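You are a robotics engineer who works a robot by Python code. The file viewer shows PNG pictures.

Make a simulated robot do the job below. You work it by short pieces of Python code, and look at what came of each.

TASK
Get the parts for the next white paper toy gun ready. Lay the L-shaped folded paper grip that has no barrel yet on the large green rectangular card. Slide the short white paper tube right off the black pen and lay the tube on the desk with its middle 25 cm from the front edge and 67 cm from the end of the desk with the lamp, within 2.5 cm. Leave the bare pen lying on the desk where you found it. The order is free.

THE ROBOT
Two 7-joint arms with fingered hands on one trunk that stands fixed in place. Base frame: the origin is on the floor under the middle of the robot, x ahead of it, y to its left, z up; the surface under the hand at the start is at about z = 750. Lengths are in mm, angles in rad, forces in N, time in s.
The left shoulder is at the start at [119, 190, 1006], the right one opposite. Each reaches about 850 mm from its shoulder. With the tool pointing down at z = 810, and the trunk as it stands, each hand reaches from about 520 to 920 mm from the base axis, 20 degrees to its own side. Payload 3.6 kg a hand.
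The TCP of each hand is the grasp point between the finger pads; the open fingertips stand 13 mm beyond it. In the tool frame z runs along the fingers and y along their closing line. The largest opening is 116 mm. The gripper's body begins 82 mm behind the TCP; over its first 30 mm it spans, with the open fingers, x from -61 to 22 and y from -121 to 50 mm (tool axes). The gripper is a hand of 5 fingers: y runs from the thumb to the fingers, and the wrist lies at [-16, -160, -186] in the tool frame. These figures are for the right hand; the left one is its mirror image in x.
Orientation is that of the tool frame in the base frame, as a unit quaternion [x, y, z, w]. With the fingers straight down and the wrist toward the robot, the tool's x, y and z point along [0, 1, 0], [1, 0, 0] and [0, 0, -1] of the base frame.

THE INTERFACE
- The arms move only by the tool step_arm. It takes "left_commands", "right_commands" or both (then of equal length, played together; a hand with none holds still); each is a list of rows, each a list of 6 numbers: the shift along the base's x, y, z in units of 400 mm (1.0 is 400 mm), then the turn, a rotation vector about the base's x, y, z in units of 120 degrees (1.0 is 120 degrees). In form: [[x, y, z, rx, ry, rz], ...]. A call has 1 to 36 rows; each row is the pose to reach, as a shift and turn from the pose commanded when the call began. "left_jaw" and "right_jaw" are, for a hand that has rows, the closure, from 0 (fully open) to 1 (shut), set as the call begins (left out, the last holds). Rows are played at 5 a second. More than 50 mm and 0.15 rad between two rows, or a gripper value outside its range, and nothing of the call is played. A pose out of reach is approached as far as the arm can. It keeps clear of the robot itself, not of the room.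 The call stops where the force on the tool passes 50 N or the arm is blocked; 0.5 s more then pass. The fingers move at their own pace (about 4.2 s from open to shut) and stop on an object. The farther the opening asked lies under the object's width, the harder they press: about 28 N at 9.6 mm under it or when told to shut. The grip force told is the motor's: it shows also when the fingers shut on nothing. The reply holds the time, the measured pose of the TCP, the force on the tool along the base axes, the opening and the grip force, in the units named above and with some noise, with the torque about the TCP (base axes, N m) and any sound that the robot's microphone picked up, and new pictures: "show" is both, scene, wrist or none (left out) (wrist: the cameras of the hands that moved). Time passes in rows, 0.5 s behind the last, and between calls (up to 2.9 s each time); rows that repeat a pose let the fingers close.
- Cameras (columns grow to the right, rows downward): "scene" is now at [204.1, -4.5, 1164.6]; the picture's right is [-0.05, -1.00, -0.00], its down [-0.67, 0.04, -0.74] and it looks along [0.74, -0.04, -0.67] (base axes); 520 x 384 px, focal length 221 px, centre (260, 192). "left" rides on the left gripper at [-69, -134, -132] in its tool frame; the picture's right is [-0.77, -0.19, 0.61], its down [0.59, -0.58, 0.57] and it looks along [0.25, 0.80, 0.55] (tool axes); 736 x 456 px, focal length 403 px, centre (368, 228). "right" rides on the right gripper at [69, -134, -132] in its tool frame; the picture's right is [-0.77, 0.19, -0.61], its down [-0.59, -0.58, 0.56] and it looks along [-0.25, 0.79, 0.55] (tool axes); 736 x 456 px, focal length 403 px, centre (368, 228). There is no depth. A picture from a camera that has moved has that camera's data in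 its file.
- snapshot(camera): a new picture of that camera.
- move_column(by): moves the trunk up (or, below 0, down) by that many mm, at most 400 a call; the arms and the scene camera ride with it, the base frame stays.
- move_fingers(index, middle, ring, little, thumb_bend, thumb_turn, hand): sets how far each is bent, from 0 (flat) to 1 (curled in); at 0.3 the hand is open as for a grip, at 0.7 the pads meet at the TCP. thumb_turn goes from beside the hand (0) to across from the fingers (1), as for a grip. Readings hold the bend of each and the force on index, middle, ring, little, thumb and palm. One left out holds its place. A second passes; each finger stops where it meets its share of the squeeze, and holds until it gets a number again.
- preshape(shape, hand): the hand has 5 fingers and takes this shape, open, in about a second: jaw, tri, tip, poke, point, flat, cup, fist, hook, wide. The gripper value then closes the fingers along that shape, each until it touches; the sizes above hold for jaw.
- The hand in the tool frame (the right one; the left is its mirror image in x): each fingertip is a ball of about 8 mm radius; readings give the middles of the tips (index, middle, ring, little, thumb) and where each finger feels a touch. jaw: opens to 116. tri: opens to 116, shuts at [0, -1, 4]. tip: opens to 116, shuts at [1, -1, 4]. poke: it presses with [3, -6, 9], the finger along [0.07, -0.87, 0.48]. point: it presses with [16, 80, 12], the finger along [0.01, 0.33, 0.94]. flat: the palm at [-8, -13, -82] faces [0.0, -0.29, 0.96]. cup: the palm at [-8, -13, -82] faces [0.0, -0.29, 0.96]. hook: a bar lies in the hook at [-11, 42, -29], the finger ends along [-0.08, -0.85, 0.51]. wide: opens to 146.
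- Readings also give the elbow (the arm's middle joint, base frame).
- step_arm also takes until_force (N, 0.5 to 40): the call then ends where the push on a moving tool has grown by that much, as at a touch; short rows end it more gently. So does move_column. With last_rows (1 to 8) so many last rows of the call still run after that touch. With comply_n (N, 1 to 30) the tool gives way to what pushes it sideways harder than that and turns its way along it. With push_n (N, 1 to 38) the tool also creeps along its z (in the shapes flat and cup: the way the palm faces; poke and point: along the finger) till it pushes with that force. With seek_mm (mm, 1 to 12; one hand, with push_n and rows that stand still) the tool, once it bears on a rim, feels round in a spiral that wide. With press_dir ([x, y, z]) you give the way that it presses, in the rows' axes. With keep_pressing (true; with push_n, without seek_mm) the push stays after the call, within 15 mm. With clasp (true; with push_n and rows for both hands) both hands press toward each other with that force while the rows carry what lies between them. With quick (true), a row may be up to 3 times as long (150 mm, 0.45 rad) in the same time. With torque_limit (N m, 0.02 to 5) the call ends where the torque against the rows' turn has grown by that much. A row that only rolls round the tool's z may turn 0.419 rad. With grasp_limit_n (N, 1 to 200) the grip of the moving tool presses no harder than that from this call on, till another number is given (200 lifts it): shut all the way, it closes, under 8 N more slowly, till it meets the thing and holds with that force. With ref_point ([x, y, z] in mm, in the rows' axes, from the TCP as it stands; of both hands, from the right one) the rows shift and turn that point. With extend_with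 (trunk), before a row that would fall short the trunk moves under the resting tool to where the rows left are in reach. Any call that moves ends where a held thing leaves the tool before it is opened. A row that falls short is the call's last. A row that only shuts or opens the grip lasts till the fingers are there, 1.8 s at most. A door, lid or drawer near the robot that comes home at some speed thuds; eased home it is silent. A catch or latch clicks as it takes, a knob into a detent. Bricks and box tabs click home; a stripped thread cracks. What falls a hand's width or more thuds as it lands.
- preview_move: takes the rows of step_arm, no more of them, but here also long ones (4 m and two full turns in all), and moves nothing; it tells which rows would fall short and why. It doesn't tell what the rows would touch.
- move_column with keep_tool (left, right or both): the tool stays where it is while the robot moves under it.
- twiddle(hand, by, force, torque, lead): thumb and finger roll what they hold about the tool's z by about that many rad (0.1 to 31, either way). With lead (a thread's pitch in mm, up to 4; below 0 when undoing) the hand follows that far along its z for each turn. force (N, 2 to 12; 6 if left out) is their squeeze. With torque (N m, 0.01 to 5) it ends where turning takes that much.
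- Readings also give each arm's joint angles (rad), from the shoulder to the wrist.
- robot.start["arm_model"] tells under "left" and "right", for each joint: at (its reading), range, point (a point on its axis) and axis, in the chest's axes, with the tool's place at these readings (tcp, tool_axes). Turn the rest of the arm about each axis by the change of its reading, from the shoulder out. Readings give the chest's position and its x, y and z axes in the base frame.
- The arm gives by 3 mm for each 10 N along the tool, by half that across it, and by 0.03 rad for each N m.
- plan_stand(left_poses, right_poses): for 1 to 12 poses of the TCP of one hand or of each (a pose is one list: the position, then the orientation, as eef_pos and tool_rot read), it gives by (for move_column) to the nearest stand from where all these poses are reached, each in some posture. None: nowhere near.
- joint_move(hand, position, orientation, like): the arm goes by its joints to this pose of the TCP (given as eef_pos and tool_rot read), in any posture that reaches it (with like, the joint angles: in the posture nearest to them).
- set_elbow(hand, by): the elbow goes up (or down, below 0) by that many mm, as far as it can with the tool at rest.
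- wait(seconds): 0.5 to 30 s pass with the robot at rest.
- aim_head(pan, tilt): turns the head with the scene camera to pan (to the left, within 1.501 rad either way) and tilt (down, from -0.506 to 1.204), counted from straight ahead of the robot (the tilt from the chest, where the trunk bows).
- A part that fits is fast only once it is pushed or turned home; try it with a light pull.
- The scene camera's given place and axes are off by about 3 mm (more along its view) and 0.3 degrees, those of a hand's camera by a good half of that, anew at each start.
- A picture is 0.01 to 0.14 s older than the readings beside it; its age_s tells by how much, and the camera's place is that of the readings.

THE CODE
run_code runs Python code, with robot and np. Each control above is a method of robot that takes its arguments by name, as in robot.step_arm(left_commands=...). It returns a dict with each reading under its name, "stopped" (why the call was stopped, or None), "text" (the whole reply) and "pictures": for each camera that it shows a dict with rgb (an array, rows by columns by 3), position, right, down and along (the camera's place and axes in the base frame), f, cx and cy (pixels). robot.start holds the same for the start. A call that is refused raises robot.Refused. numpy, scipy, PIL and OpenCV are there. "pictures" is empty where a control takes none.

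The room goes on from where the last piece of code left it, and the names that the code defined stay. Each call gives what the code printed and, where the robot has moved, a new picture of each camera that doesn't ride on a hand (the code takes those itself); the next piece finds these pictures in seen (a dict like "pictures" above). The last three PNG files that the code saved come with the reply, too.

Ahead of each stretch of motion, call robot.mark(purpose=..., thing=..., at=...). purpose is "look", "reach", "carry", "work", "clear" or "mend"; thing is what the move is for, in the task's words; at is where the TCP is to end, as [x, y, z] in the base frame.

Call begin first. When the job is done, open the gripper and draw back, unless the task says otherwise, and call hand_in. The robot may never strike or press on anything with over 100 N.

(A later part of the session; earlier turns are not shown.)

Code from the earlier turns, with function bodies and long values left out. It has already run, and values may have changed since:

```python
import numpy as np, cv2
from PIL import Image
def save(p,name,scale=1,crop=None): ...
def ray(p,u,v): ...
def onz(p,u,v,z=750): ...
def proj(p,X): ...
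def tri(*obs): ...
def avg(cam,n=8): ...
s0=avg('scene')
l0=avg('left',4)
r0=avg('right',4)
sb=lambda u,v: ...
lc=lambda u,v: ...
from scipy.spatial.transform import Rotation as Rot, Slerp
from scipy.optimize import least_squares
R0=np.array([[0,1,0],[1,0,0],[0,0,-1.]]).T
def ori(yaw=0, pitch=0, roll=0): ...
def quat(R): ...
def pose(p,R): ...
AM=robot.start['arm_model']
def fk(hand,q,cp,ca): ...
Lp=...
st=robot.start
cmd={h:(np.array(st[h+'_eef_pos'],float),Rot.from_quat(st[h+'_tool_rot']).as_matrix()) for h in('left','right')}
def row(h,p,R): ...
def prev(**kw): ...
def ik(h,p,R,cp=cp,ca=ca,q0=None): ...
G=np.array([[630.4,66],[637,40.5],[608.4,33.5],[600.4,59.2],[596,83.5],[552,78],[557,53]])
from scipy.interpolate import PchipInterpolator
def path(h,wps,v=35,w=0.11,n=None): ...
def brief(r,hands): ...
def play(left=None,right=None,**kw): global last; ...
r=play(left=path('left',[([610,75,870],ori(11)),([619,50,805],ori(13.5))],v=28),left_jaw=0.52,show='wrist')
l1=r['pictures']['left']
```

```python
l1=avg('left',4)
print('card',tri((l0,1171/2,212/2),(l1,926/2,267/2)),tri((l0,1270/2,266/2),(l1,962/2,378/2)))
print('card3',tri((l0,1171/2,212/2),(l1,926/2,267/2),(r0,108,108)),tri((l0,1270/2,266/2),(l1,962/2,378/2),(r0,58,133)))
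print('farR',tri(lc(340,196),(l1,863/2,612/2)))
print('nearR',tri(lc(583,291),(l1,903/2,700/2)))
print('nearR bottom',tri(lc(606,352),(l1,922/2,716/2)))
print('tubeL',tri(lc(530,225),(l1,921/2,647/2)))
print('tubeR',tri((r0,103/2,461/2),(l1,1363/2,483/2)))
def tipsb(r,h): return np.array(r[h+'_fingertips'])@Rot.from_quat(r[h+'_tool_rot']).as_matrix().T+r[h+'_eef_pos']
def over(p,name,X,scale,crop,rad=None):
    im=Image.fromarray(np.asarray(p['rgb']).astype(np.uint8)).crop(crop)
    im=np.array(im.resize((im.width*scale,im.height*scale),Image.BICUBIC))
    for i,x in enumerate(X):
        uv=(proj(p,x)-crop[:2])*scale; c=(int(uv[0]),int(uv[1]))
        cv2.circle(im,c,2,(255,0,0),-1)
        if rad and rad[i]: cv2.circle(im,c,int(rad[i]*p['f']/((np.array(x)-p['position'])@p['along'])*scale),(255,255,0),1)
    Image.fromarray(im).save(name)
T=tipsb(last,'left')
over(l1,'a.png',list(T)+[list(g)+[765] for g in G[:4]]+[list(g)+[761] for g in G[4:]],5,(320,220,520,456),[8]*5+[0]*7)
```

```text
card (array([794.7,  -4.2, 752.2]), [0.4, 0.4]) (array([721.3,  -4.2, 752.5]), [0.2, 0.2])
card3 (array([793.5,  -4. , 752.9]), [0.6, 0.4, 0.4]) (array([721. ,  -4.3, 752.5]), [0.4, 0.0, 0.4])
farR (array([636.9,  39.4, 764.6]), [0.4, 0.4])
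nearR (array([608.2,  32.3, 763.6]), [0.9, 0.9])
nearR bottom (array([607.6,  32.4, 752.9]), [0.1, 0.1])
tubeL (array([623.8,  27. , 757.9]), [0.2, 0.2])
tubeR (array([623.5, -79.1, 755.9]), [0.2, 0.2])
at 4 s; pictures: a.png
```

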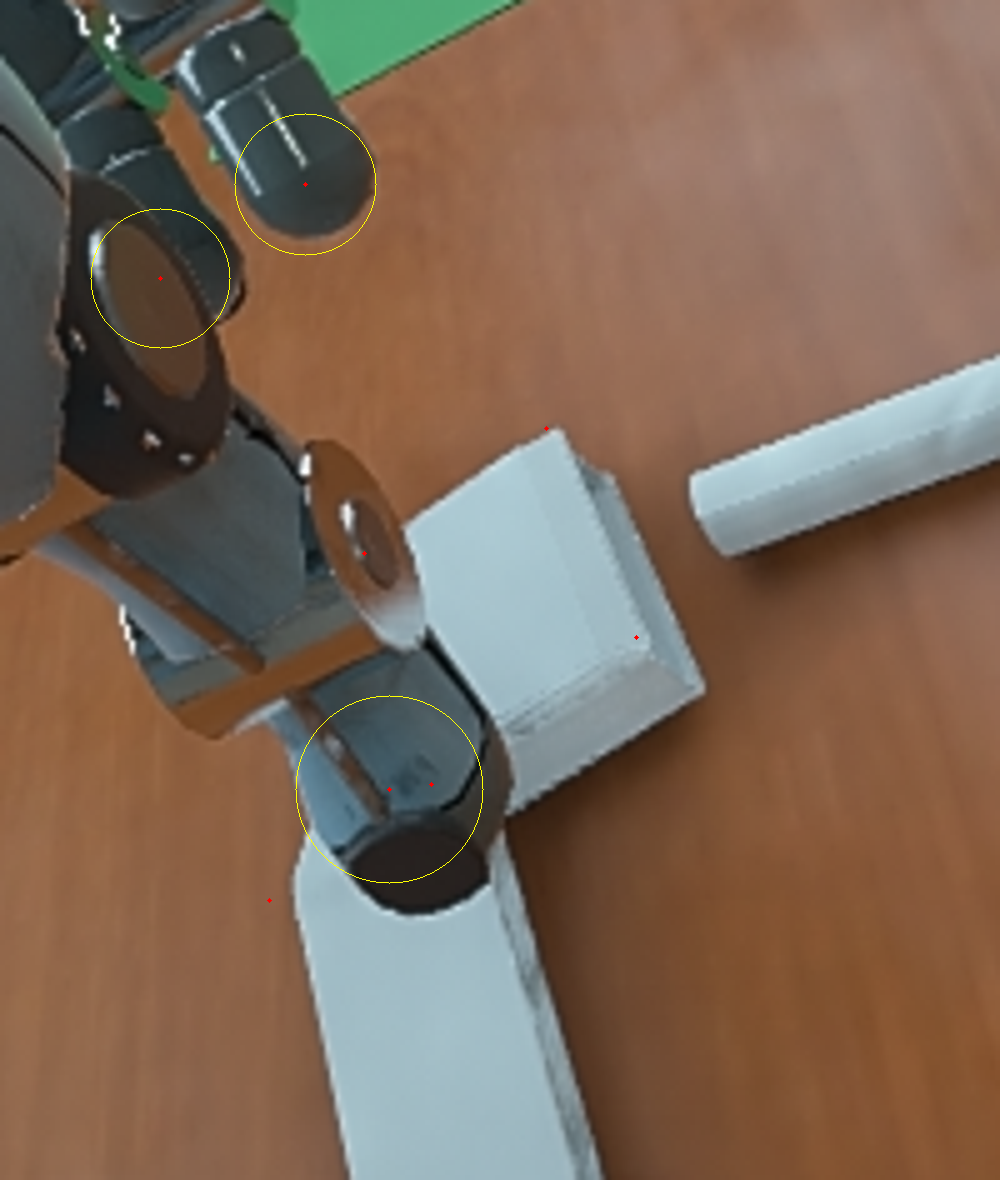

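```python
print('handle right edge',onz(l1,320+488/5,220+885/5,760),onz(l1,320+585/5,220+1175/5,760),onz(l1,320+508/5,220+820/5,753))
R=ori(13.5)
rows=[([619.3,48.8,z],R) for z in (795,785,778,773,770,768,766.5,765,763.5,762.5)]
r=play(left=rows,left_jaw=0.6,until_force=2.5,show='wrist')
l2=r['pictures']['left']; save(l2,'l2.png',4,(280,170,560,420)); print(r['text'])
```

```text
handle right edge [590.9  56.5 760. ] [562.7  49.1 760. ] [600.5  57.4 753. ]
t 7.0 stopped: stopped in row 10 (left hand): the force on the tool changed by as much as was asked; the commanded pose now lies on the row's line, as far along as the tool got
left pos [621.6, 49.0, 763.3] ypr [13.2 -0.1 -0.3] F [-0.4, 0.3, 2.0] open 46.9 gf 0.1 [1.1, 0.0, 0.1, 0.0, 0.1, 0.0]
  tips [[-8.9, 31.4, 4.6], [9.8, 31.6, 4.2], [25.8, -27.1, -51.5], [37.3, -29.2, -60.4], [0.3, -32.3, 5.0]] q [1.351, 0.745, -1.056, 1.99, 0.443, -1.744, 1.548]
  tips base [[654.2, 47.5, 758.8], [650.1, 65.8, 759.1], [589.1, 68.2, 814.6], [584.4, 78.9, 823.4], [590.1, 41.9, 758.2]]
   left_touch [[-14.0, 30.4, 13.5], None, None, None, None]
   left joints allow a turn about the tool's z of [1.047, -1.571]
   stopped in row 10 (left hand) the force on the tool changed by as much as was asked; the commanded pose now lies on the row's line, as far along as the tool got
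clock: 7.0
left_eef_pos: [621.6, 49.0, 763.3]
left_tool_rot: [0.621, 0.784, -0.001, 0.003]
left_wrist_force: [-0.4, 0.3, 2.0]
left_ft_torque: [-0.03, -0.01, 0.0]
left_opening: 46.9
left_finger_force: 0.1
left_shape: tri
left_bend: [0.54, 0.54, 0.95, 0.96, 0.54, 1.0]
left_finger forces: [1.1, 0.0, 0.1, 0.0, 0.1, 0.0]
left_fingertips: [[-8.9, 31.4, 4.6], [9.8, 31.6, 4.2], [25.8, -27.1, -51.5], [37.3, -29.2, -60.4], [0.3, -32.3, 5.0]]
left_touch: [[-14.0, 30.4, 13.5], -, -, -, -]
left_joint angles: [1.351, 0.745, -1.056, 1.99, 0.443, -1.744, 1.548]
left_elbow: [398.5, 310.6, 921.8]
right_eef_pos: [533.2, -269.9, 982.1]
right_tool_rot: [0.707, 0.707, 0.0, -0.001]
right_wrist_force: [0.1, 0.2, -0.9]
right_ft_torque: [0.02, -0.01, -0.04]
right_opening: 116.0
right_finger_force: 0.1
right_shape: jaw
right_bend: [0.3, 0.3, 0.3, 0.3, 0.3, 0.98]
right_finger forces: [0.0, 0.1, 0.1, 0.0, 0.1, 0.0]
right_fingertips: [[9.3, 66.2, 5.4], [-10.0, 66.3, 4.7], [-28.3, 66.8, -0.4], [-44.5, 66.0, -20.0], [-0.6, -67.0, 4.2]]
right_joint angles: [0.831, 1.721, 0.012, 2.222, 1.384, -1.353, 0.899]
right_elbow: [192.3, -487.8, 1069.4]
left joints allow a turn about the tool's z of: [1.047, -1.571]
trunk travel left (down, up): [-200.0, 563.0]
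chest position: [81.5, -0.4, 1008.1]
chest axes: [[0.9619, 0.0001, -0.2734], [-0.0001, 1.0, 0.0002], [0.2734, -0.0001, 0.9619]]
head pan, tilt: [-0.052, 0.731]
stopped in row 10 (left hand): the force on the tool changed by as much as was asked; the commanded pose now lies on the row's line, as far along as the tool got
at 7 s; pictures: scene, l2.png
```

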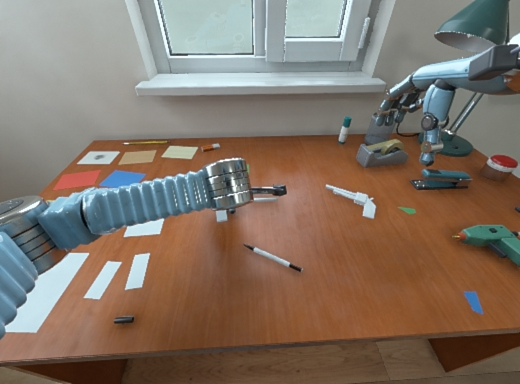

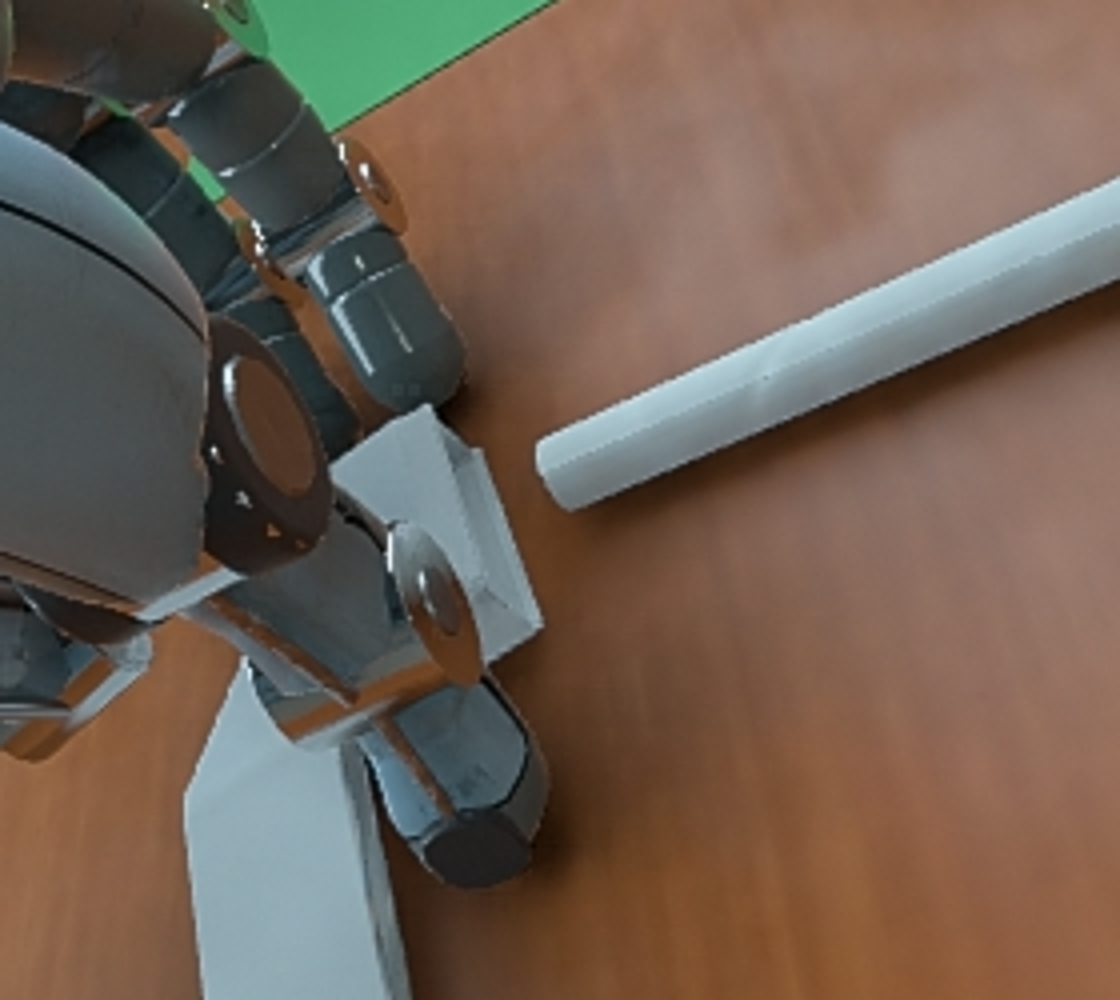

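```python
cmd['left']=(np.array([619.3,48.8,763.3]),ori(13.5))
r=play(left=[([618.0,48.8,764.2],R)]*7,left_jaw=1.0,grasp_limit_n=5,show='wrist')
l3=r['pictures']['left']; save(l3,'l3.png',4,(280,170,560,420))
```

```text
t 8.7 stopped: None
left pos [618.8, 50.1, 763.5] ypr [13.2 -0.1 -0.2] F [-0.1, -0.7, 0.2] open 27.2 gf 5.1 [2.9, 2.7, 0.0, 0.1, 5.5, 0.0]
  tips [[-9.2, 22.7, 5.7], [8.6, 22.7, 4.3], [25.4, -27.3, -60.5], [37.0, -27.6, -69.5], [0.0, -20.6, 3.6]] q [1.349, 0.749, -1.054, 1.998, 0.445, -1.751, 1.55]
  tips base [[643.0, 46.3, 757.9], [638.9, 63.7, 759.2], [586.2, 68.7, 823.9], [583.2, 80.0, 832.8], [598.8, 45.4, 759.8]]
   left_mean force [0.39, -0.22, -0.11]
   left_touch [[-9.6, 17.3, 5.0], [8.6, 17.5, 3.4], None, None, [-1.2, -14.6, 1.8]]
   right_mean force [-0.14, -0.06, 0.38]
   left joints allow a turn about the tool's z of [1.047, -1.571]
at 9 s; pictures: scene, l3.png
```

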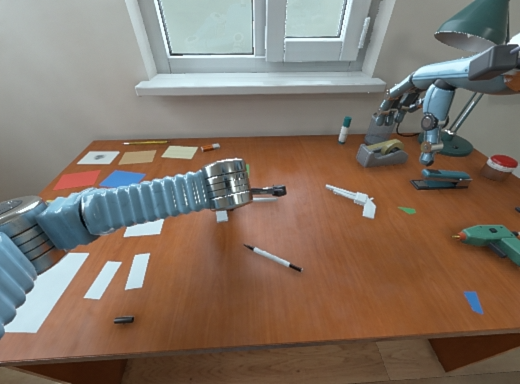

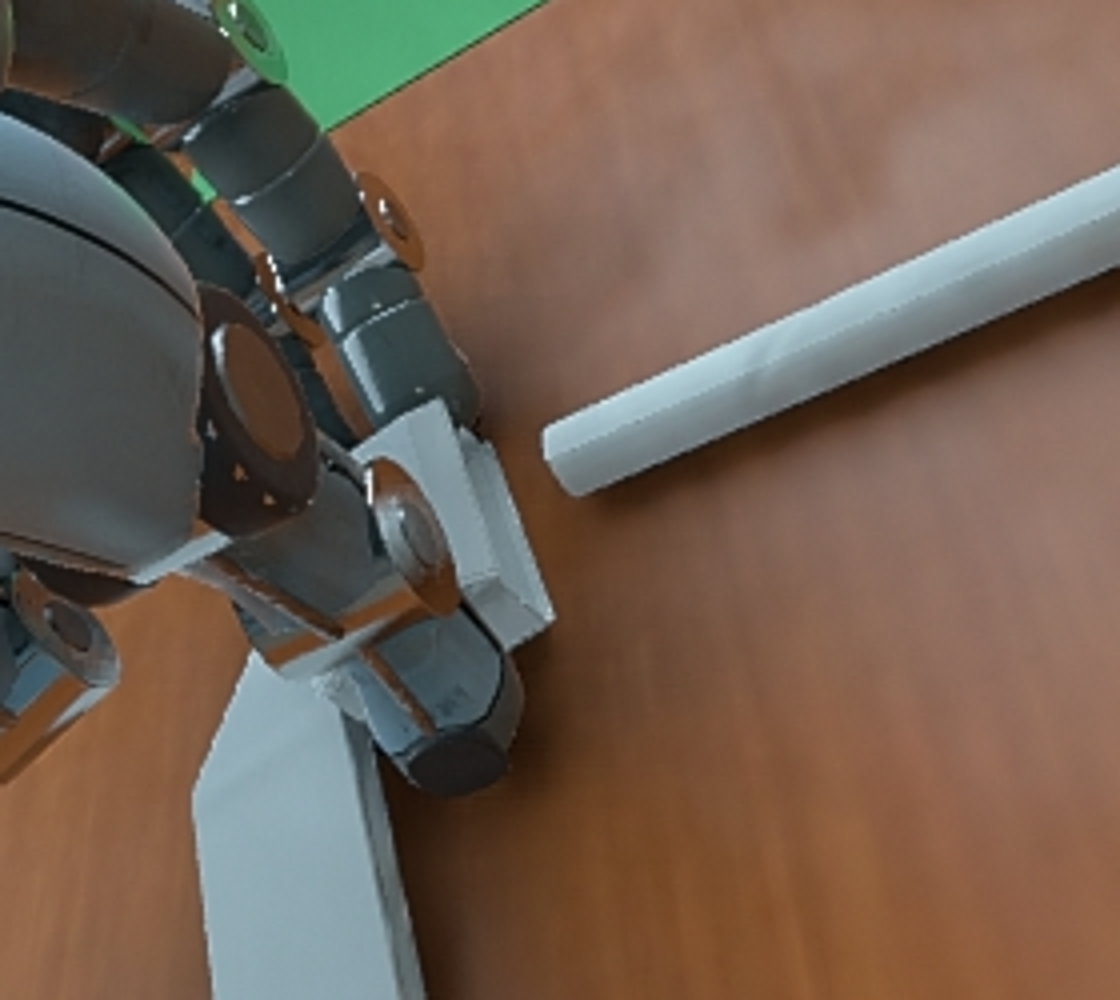

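```python
robot.mark(purpose='carry',thing='L-shaped folded paper grip',at=[766,23,765])
r=play(left=path('left',[([619,49.5,785],ori(13.5)),([690,38,810],ori(-14)),([766,23,782],ori(-41.5))],v=22,w=0.10),show='wrist')
l4=r['pictures']['left']; save(l4,'l4.png',2)
```

```text
t 12.0 stopped: None
left pos [766.8, 21.2, 783.0] ypr [-41.3  -0.5  -0.1] F [-0.6, -0.3, 0.1] open 28.4 gf 4.7 [2.3, 2.8, 0.0, 0.0, 4.8, 0.0]
  tips [[-9.2, 21.8, 4.2], [8.0, 22.8, 5.5], [26.3, -25.3, -62.9], [37.9, -26.9, -70.5], [1.2, -22.8, 2.6]] q [1.461, 0.735, -0.942, 1.155, 1.353, -0.806, -0.077]
  tips base [[777.1, -0.1, 779.0], [789.2, 12.1, 777.7], [764.8, 58.1, 845.7], [771.3, 67.9, 853.2], [750.5, 37.1, 780.2]]
   left_touch [[-9.1, 16.8, 5.0], [10.5, 16.7, 5.1], None, None, [0.6, -15.0, 1.6]]
   left joints allow a turn about the tool's z of [0.349, -1.571]
at 12 s; pictures: scene, l4.png
```

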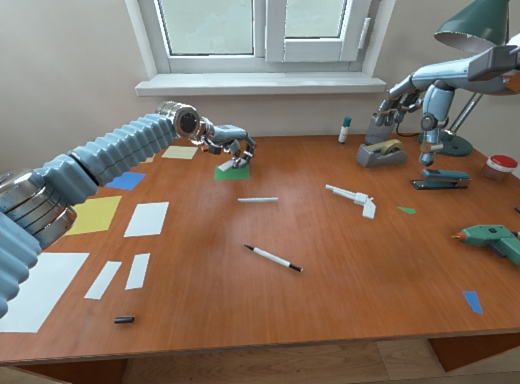

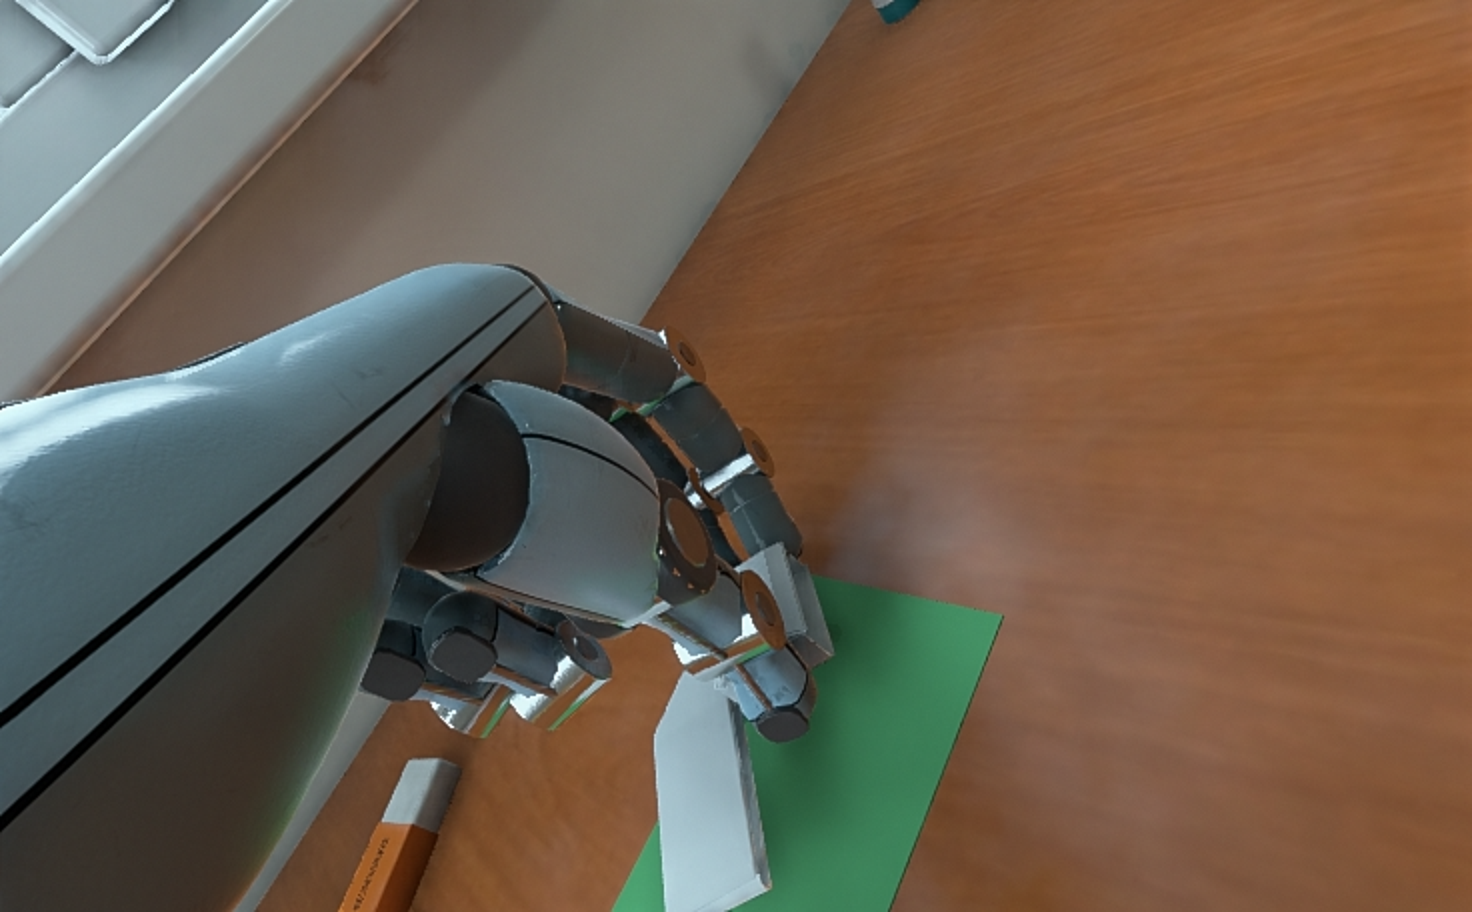

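```python
print('card corner',onz(l4,1003/2,616/2,750.5))
R=ori(-41.5)
r=play(left=[([766,24,z],R) for z in(777,772,769,767,765.5,764.5,763.8)],until_force=2,show='wrist')
l5=r['pictures']['left']; save(l5,'l5.png',2)
```

```text
card corner [723.   -3.4 750.5]
t 14.3 stopped: stopped in row 7 (left hand): the force on the tool changed by as much as was asked; the commanded pose now lies on the row's line, as far along as the tool got
left pos [765.2, 23.3, 763.9] ypr [-41.5   0.1   0. ] F [0.3, 0.1, 0.8] open 26.7 gf 5.2 [2.9, 2.6, 0.0, 0.1, 5.5, 0.1]
  tips [[-9.2, 21.8, 4.2], [8.0, 22.8, 5.5], [26.3, -25.3, -62.9], [37.9, -26.9, -70.5], [-0.4, -21.7, 3.5]] q [1.44, 0.721, -0.944, 1.136, 1.351, -0.792, -0.101]
  tips base [[775.4, 2.0, 759.7], [787.6, 14.2, 758.4], [763.7, 59.6, 826.9], [770.2, 69.4, 834.5], [748.7, 37.4, 760.4]]
   left_touch [[-8.5, 16.3, 5.0], [9.6, 16.6, 5.4], None, None, [-0.5, -15.0, 2.1]]
   left joints allow a turn about the tool's z of [0.349, 0.0]
   stopped in row 7 (left hand) the force on the tool changed by as much as was asked; the commanded pose now lies on the row's line, as far along as the tool got
at 14 s; pictures: scene, l5.png
```

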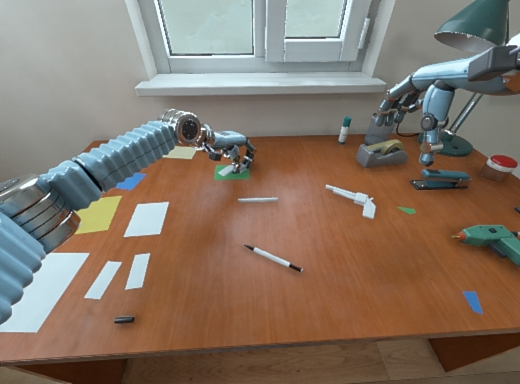

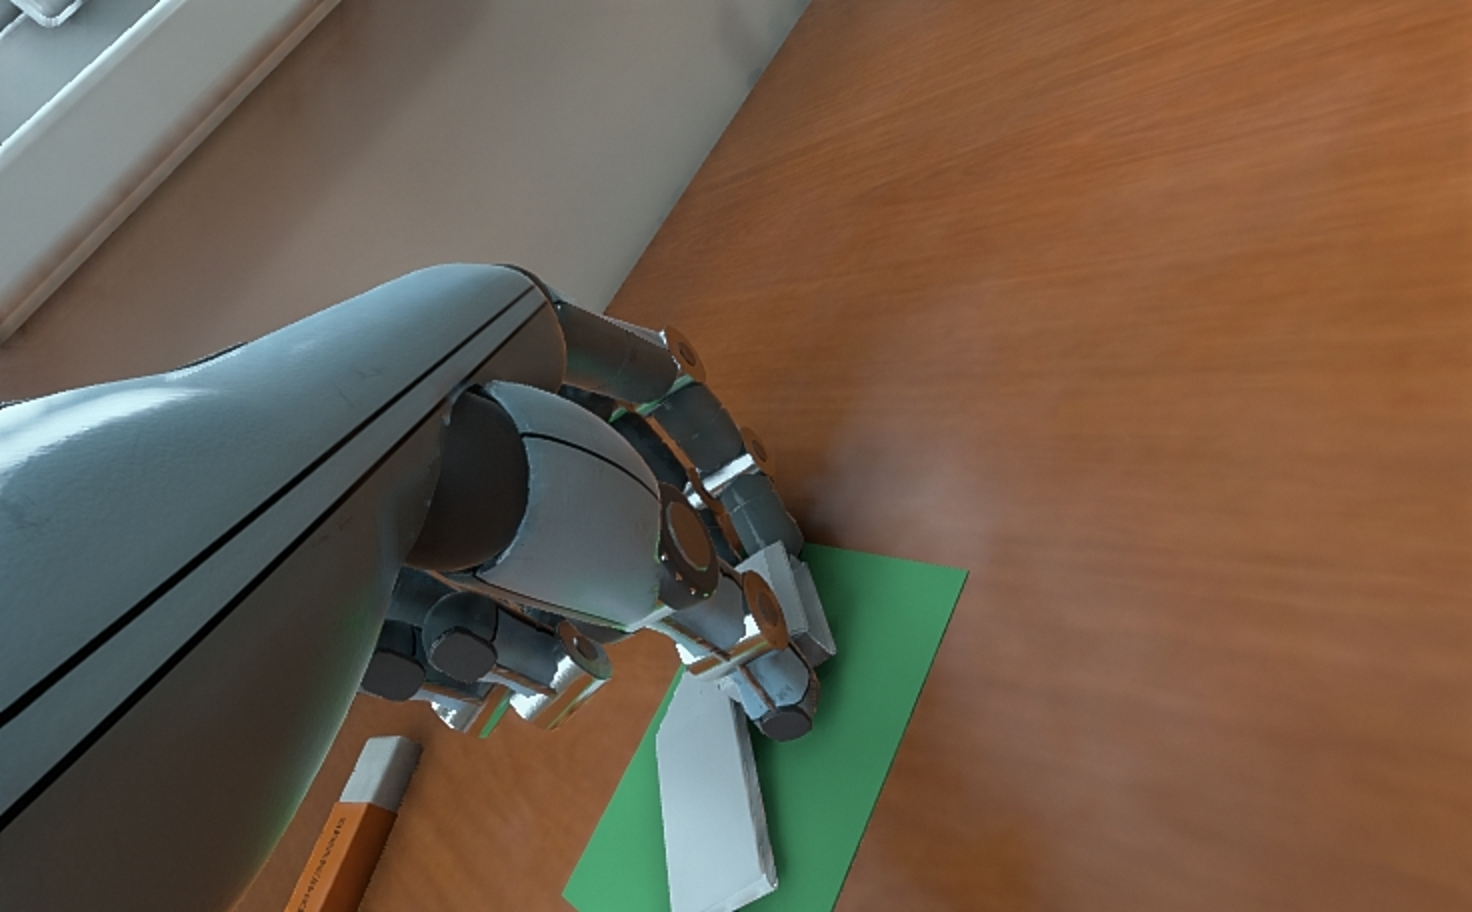

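```python
corr=[([796.3,101.3,750.4],sb(160,98)[1:]),([797,-3.7,750.4],sb(490,93)[1:]),([723,-3.7,750.4],sb(495,241)[1:]),([722.8,101,750.4],sb(138,250)[1:]),
([630.4,65.5,764.5],sb(230,418)[1:]),([637,39.7,764.5],sb(330,400)[1:]),([608.4,33,764.5],sb(350,480)[1:]),([624.5,27,755],sb(380,445)[1:]),([624,-79,755],sb(780,440)[1:]),
(list(onz(r0,437/2,570/2,758)),(976/3,560/3))]
def adj(p,x):
    q=dict(p); Rr=Rot.from_rotvec(x[3:]).as_matrix(); q['position']=p['position']+x[:3]
    for k in('right','down','along'): q[k]=Rr@p[k]
    return q
def f(x):
    q=adj(s0,x); return np.r_[np.concatenate([(proj(q,X)-uv)/0.5 for X,uv in corr]),x[:3]/3,x[3:]/0.004]
sol=least_squares(f,np.zeros(6)); xs=sol.x; print(xs[:3],np.degrees(xs[3:]).round(2).tolist(),sol.fun)
sc=adj(s0,xs)
pa=lambda u,v,z:onz(sc,230+u/10,230+v/10,z)
tip0,ta0,tb0,end0=pa(122,143,755),pa(240,192,755),pa(597,350,755),pa(728,404,755)
print(tip0,ta0,tb0,end0); d=tip0-end0; print(np.linalg.norm(d),np.degrees(np.arctan2(d[1],d[0])),np.linalg.norm(ta0-tb0),np.linalg.norm(tb0-end0))
print('front',[onz(sc,u/3,v/3) for u,v in((0,1087),(780,1035),(1559,985))])
print('right',[onz(sc,420+u/6,120+v/6) for u,v in((330,168),(400,217),(560,320),(598,347))])
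print('left',[onz(sc,u/3,v/3) for u,v in((280,425),(0,690))])
over(sc,'a.png',[[302,y,750] for y in range(-440,0,20)],6,(280,310,520,370))
over(sc,'b.png',[[x,-820,750] for x in range(660,900,20)],8,(440,130,520,200))
over(r0,'c.png',[[x,-820,750] for x in range(760,900,10)],8,(530,380,610,456))
```

```text
[-2.5 -2.7 -0.5] [-0.22, 0.09, 0.0] [ 0.1  1.  -0.7 -0.  -0.9 -1.2  0.1 -0.8  0.3  0.4  0.2 -0.1  0.6 -1.1
 -0.   2.3 -0.3  0.8  0.8 -0.9 -0.8 -0.9 -0.2 -1.   0.4  0. ]
[486.9  15.  755. ] [473.1 -10.4 755. ] [432.3 -81.3 755. ] [ 419.3 -105.4  755. ]
138.0923159691338 60.72737902698738 81.79826660247535 27.446557778465053
front [array([298.4, 377.2, 750. ]), array([300., -14., 750.]), array([ 300.8, -447.6,  750. ])]
right [array([ 860.9, -822.6,  750. ]), array([ 807.1, -820.9,  750. ]), array([ 709.5, -824.6,  750. ]), array([ 687. , -823.5,  750. ])]
left [array([971.6, 571.4, 750. ]), array([558.6, 580.4, 750. ])]
at 14 s; pictures: a.png, b.png, c.png
```

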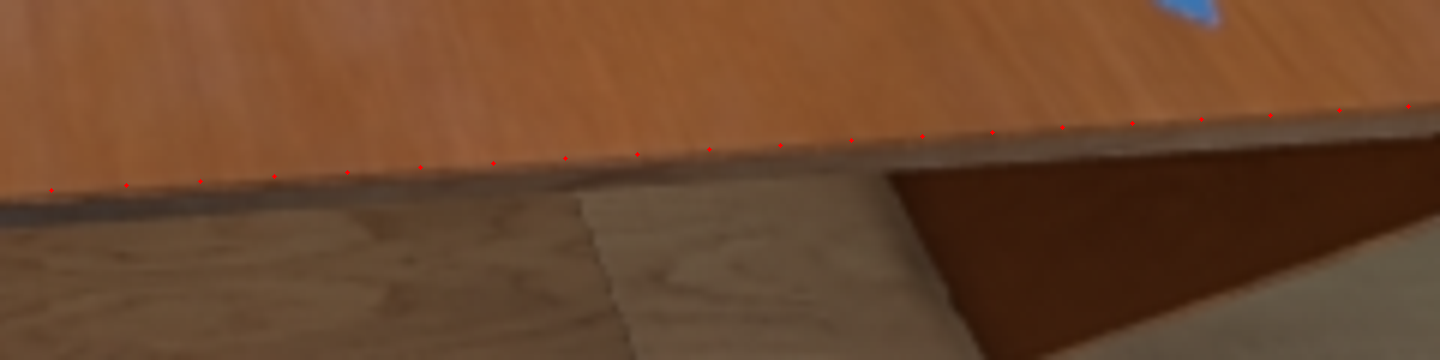

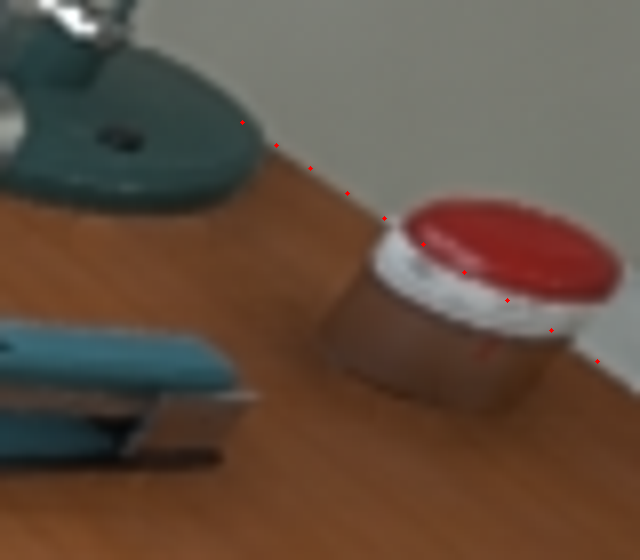

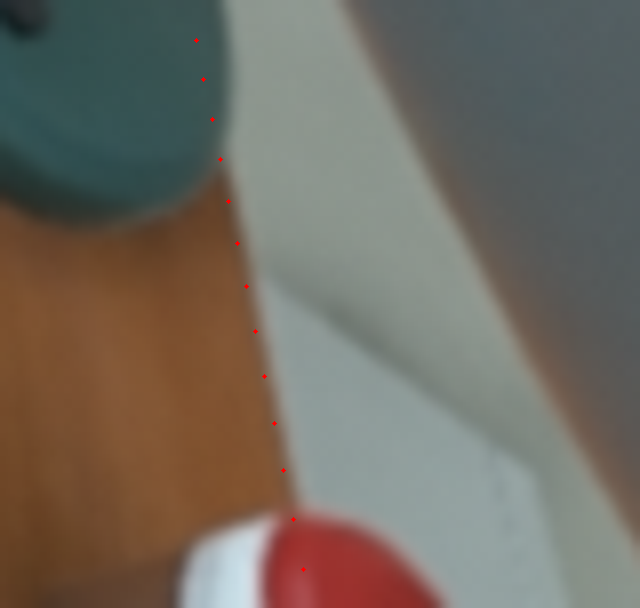

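```python
R=ori(-41.5); cmd['left']=(np.array([766,24,764.]),R)
robot.mark(purpose='clear',thing='L-shaped folded paper grip',at=[762,23,805])
r=play(left=[([766,24,z],R) for z in(764.6,765,765,765.5,769,778,792)]+[([762,23,805],R)],left_jaw=0.62,show='wrist')
l6=r['pictures']['left']; save(l6,'l6.png',2)
u=(tip0-end0)/np.linalg.norm(tip0-end0)
RL=ori(-29.3); RR=ori(60.7,12)
pL=end0+u*78; pL[2]=795
pp=end0+u*10; pp[2]=790
pR=pp-RR@np.array([16,80,12]); print(pL,pR)
wl=path('left',[([610,-5,825],ori(-35)),(pL,RL)],n=16)
wr=path('right',[([450,-215,890],ori(42,8)),(pR,RR)],n=16)
print(prev(left=wl+[(pL-[0,0,32],RL)],right=wr+[(pR-[0,0,34],RR)]))
```

```text
t 16.9 stopped: None
left pos [761.2, 23.9, 806.0] ypr [-41.5   0.1   0. ] F [-0.5, -0.4, -0.2] open 45.0 gf 0.1 [0.1, 0.0, 0.1, 0.0, 0.0, 0.0]
  tips [[-8.4, 30.0, 5.2], [8.3, 29.7, 5.0], [26.5, -25.7, -52.3], [37.4, -28.5, -60.5], [0.9, -30.2, 5.1]] q [1.489, 0.759, -0.923, 1.192, 1.351, -0.864, -0.049]
  tips base [[778.1, -2.3, 800.7], [788.9, 10.5, 801.0], [759.5, 60.7, 858.4], [764.7, 70.7, 866.6], [739.2, 44.6, 801.0]]
   left joints allow a turn about the tool's z of [0.349, -1.571]
[457.5 -37.4 795. ] [ 401.1 -170.6  818.4]
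every row is in reach
left fingertips at the last pose, as now bent (base frame): [[479.0, -60.0, 759.0], [487.0, -44.0, 759.0], [447.0, -2.0, 816.0], [450.0, 9.0, 824.0], [430.0, -21.0, 759.0]]
right fingertips at the last pose, as now bent (base frame): [[424.0, -112.0, 766.0], [441.0, -121.0, 766.0], [457.0, -129.0, 771.0], [473.0, -133.0, 790.0], [369.0, -229.0, 795.0]]
at 17 s; pictures: scene, l6.png
```

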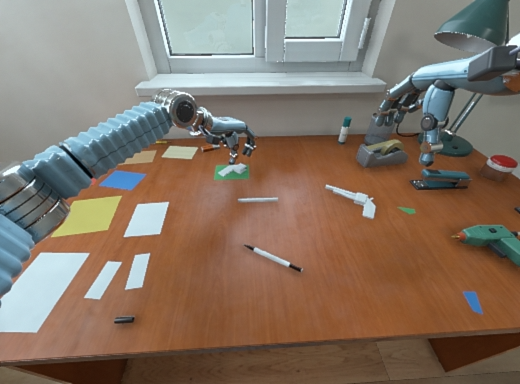

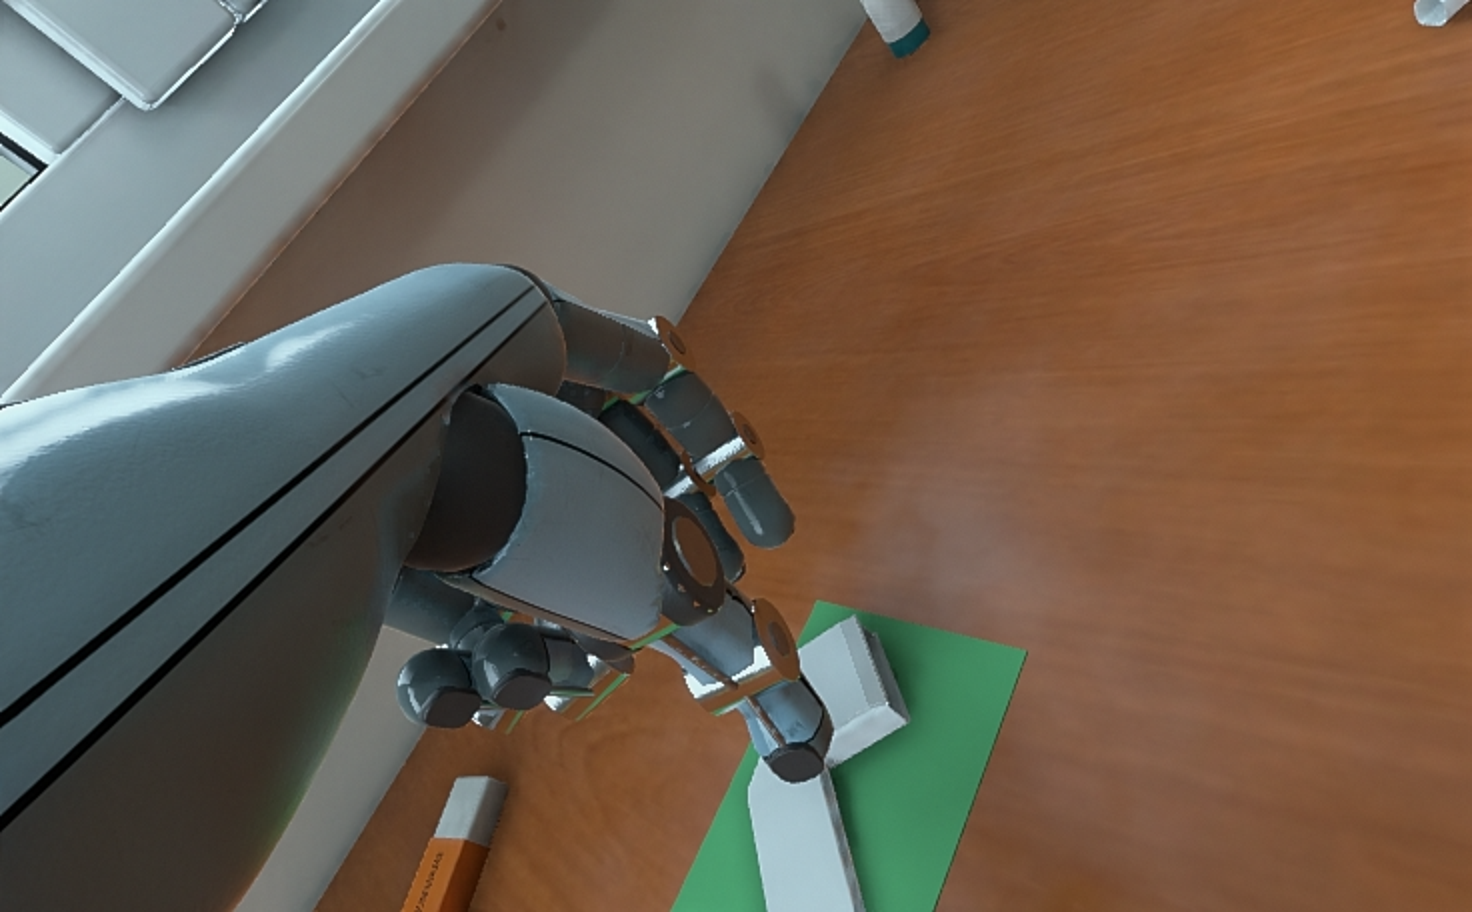

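```python
robot.mark(purpose='reach',thing='black pen with the short white paper tube',at=[457.5,-37.4,764])
r=robot.preshape(shape='point',hand='right'); brief(r,['right'])
r=play(left=wl,right=wr,left_jaw=0.78,show='wrist')
l7=avg('left',3); r7=avg('right',3); save(l7,'l7.png',2); save(r7,'r7.png',2)
```

```text
t 18.5 stopped: None
right pos [533.3, -270.1, 982.3] ypr [0.  0.1 0.1] F [0.1, -0.9, -0.6] open 0.0 gf 0.0 [0.0, 0.0, 0.0, 0.0, 0.0, 0.1]
  tips [[16.3, 84.6, 0.4], [-10.2, -27.0, -48.4], [-25.9, -32.2, -51.6], [-38.5, -32.9, -57.8], [20.6, 40.1, -33.3]] q [0.831, 1.721, 0.009, 2.222, 1.382, -1.353, 0.901]
  tips base [[617.9, -253.8, 981.8], [506.4, -280.4, 1030.7], [501.2, -296.1, 1033.9], [500.5, -308.7, 1040.1], [573.4, -249.5, 1015.6]]
t 22.1 stopped: None
left pos [457.7, -35.7, 794.8] ypr [-29.5  -0.3  -0.2] F [0.2, 0.0, 0.5] open 25.1 gf 0.0 [0.1, 0.0, 0.0, 0.0, 0.0, 0.0]
  tips [[-9.3, 21.6, 3.6], [8.8, 20.8, 3.7], [26.0, -25.7, -50.7], [37.4, -28.5, -60.5], [0.0, -20.5, 3.8]] q [1.311, 0.826, -1.038, 2.515, 0.562, -1.578, 1.272]
  tips base [[471.9, -54.4, 791.3], [480.1, -38.3, 791.2], [448.0, -0.2, 845.3], [451.1, 11.2, 855.0], [439.9, -25.6, 790.9]]
right pos [399.9, -171.5, 817.8] ypr [60.6 11.8 -0.2] F [1.2, 0.6, -0.8] open 108.0 gf 0.0 [0.0, 0.1, 0.0, 0.0, 0.0, 0.0]
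  tips [[16.3, 76.4, 3.8], [-10.3, -26.8, -53.9], [-24.9, -30.7, -59.6], [-37.4, -32.4, -66.0], [17.8, 29.3, -37.9]] q [0.405, 1.309, 0.155, 2.431, 1.641, -1.321, -0.08]
  tips base [[422.0, -99.0, 798.4], [401.2, -189.7, 876.1], [412.6, -199.1, 882.5], [423.3, -205.6, 889.2], [402.1, -131.0, 848.8]]
   left joints allow a turn about the tool's z of [3.84, -0.349]
   right joints allow a turn about the tool's z of [0.0, -3.316]
at 22 s; pictures: scene, l7.png, r7.png
```

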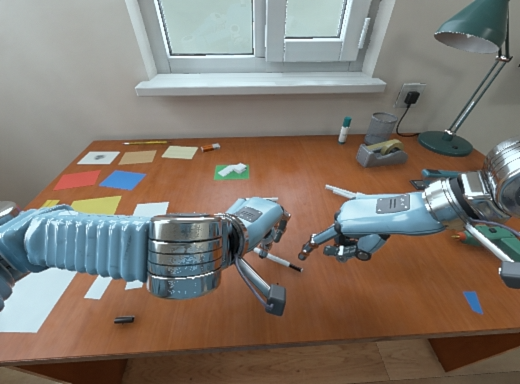

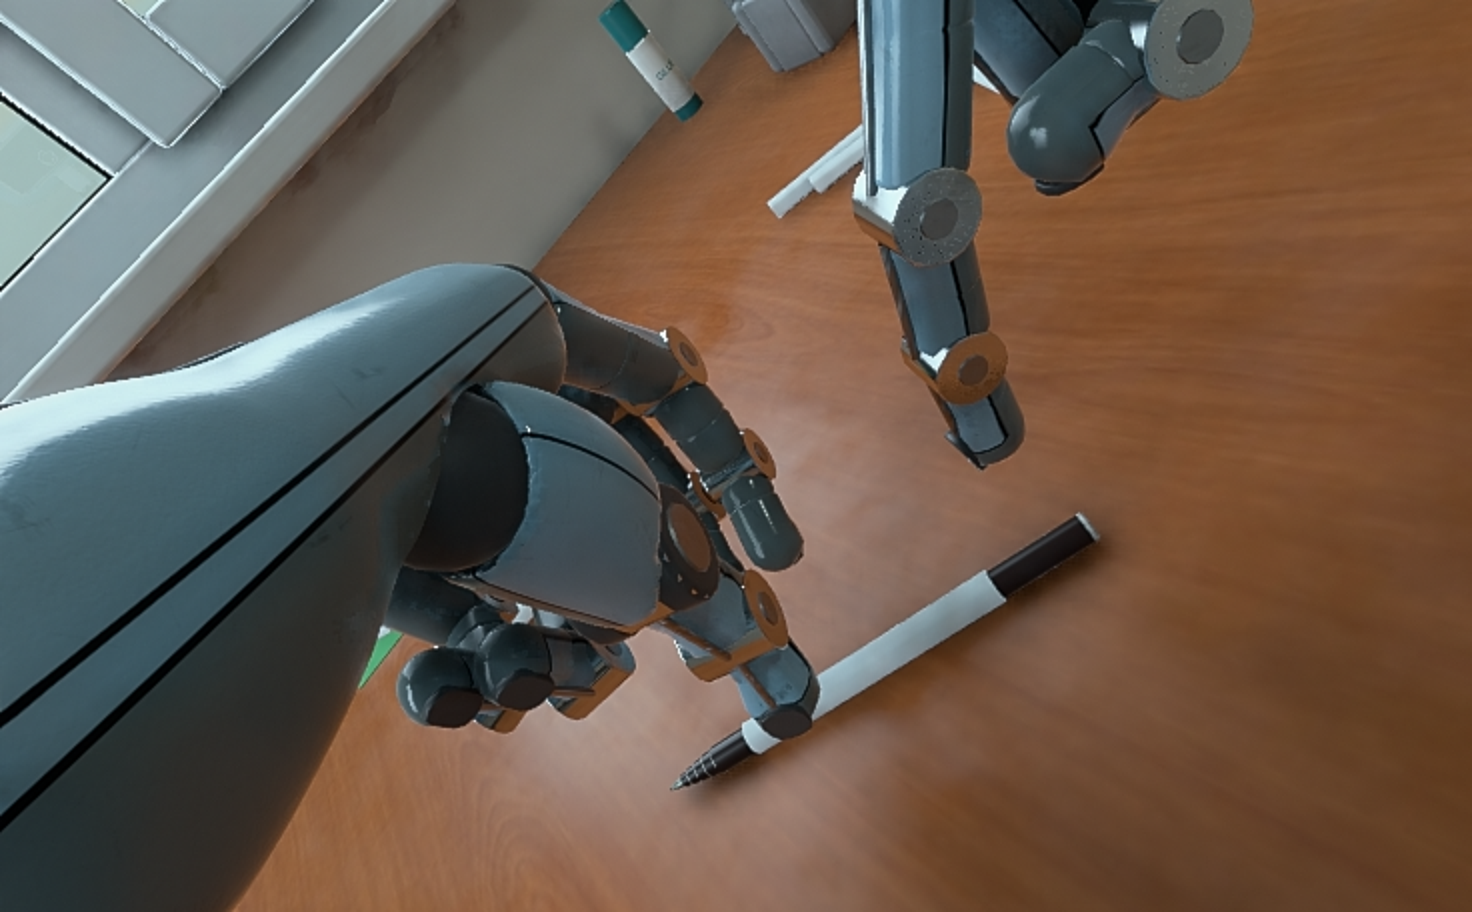

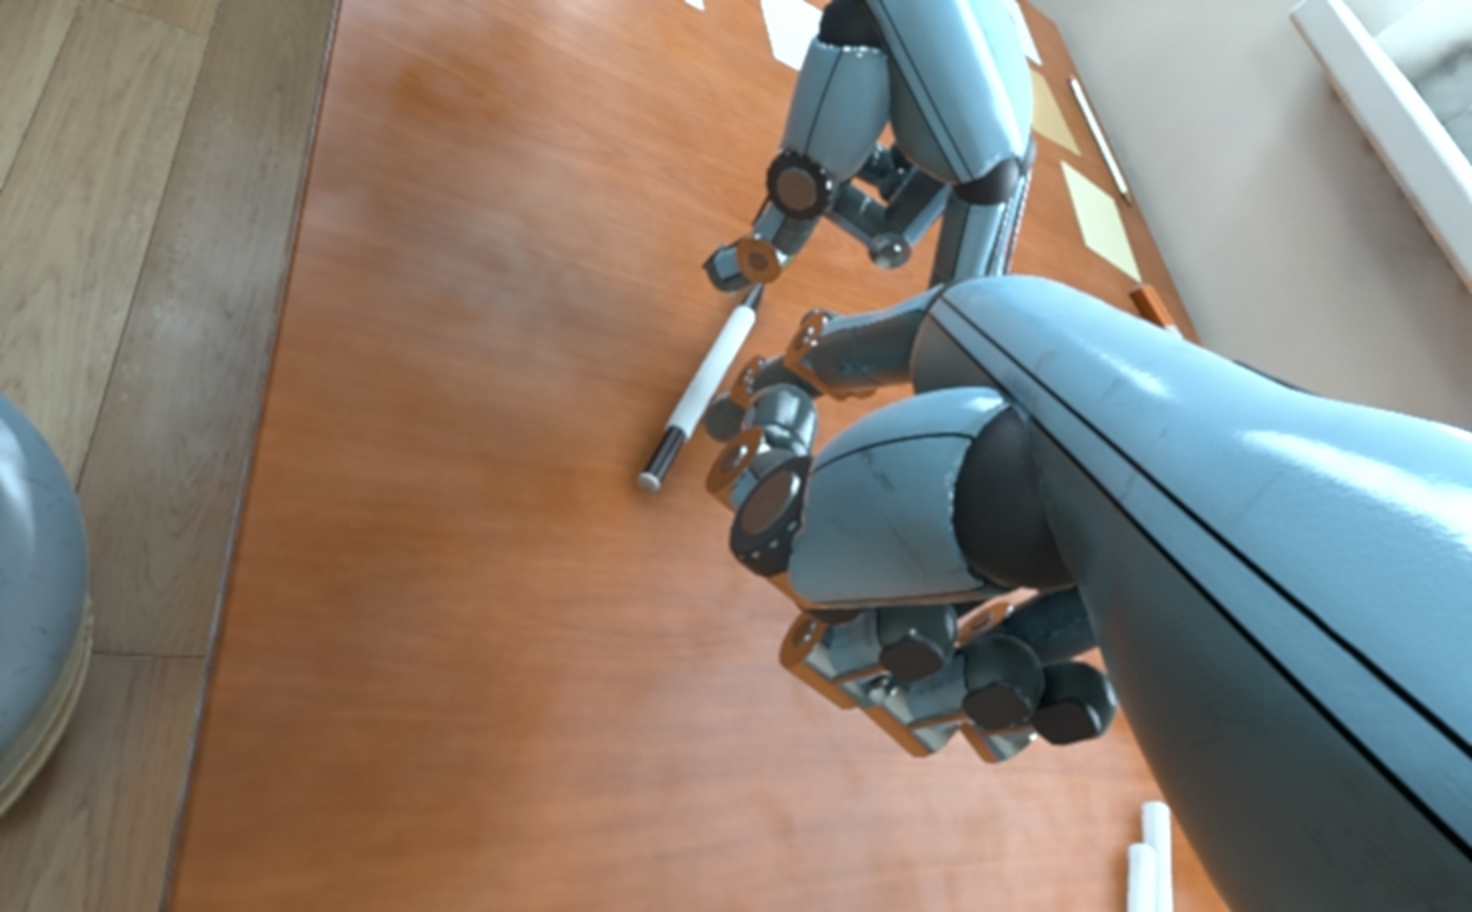

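```python
print('end',tri((l7,1089/2,527/2),(r7,649/2,483/2)))
print('tube rear',tri((l7,996/2,585/2),(r7,679/2,432/2)))
print('tube front',tri((l7,749/2,738/2),(r7,745/2,313/2)))
for n,(a,b) in dict(end=(1089,527),tr=(996,585),tf=(749,738),tip=(671,789)).items(): print(n,onz(l7,a/2,b/2,755))
for n,(a,b) in dict(end=(649,483),tr=(679,434),tf=(745,315)).items(): print(n,'r',onz(r7,a/2,b/2,755))
print('front edge r7',onz(r7,338/2,0),onz(r7,262/2,420/2),onz(r7,170/2,900/2))
TR=tipsb(last,'right');TL=tipsb(last,'left')
X=[TR[0],TL[0],TL[4]]+[TR[0]-[0,0,k] for k in range(4,46,4)]+[tip0,ta0,tb0,end0]+[TR[0]+u*k-[0,0,8] for k in(-12,-8,-4,4,8,12)]
rad=[8,8,8]+[0]*30
over(l7,'a.png',X,8,(440,150,580,320),rad)
over(r7,'b.png',X,8,(300,110,430,270),rad)
over(l7,'c.png',X,8,(320,240,460,410),rad)
```

```text
end (array([ 417.8, -102.6,  754.4]), [0.5, 0.5])
tube rear (array([431.4, -79.4, 755. ]), [0.8, 0.8])
tube front (array([472.1,  -9.7, 754.8]), [0.1, 0.1])
end [ 416.8 -102.3  755. ]
tr [430.4 -79.3 755. ]
tf [471.9  -9.8 755. ]
tip [486.2  15.8 755. ]
end r [ 418.  -102.8  755. ]
tr r [432.2 -79.9 755. ]
tf r [471.9 -11.  755. ]
front edge r7 [299.   81.3 750. ] [ 300.  -102.8  750. ] [ 299.7 -218.8  750. ]
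at 22 s; pictures: a.png, b.png, c.png
```

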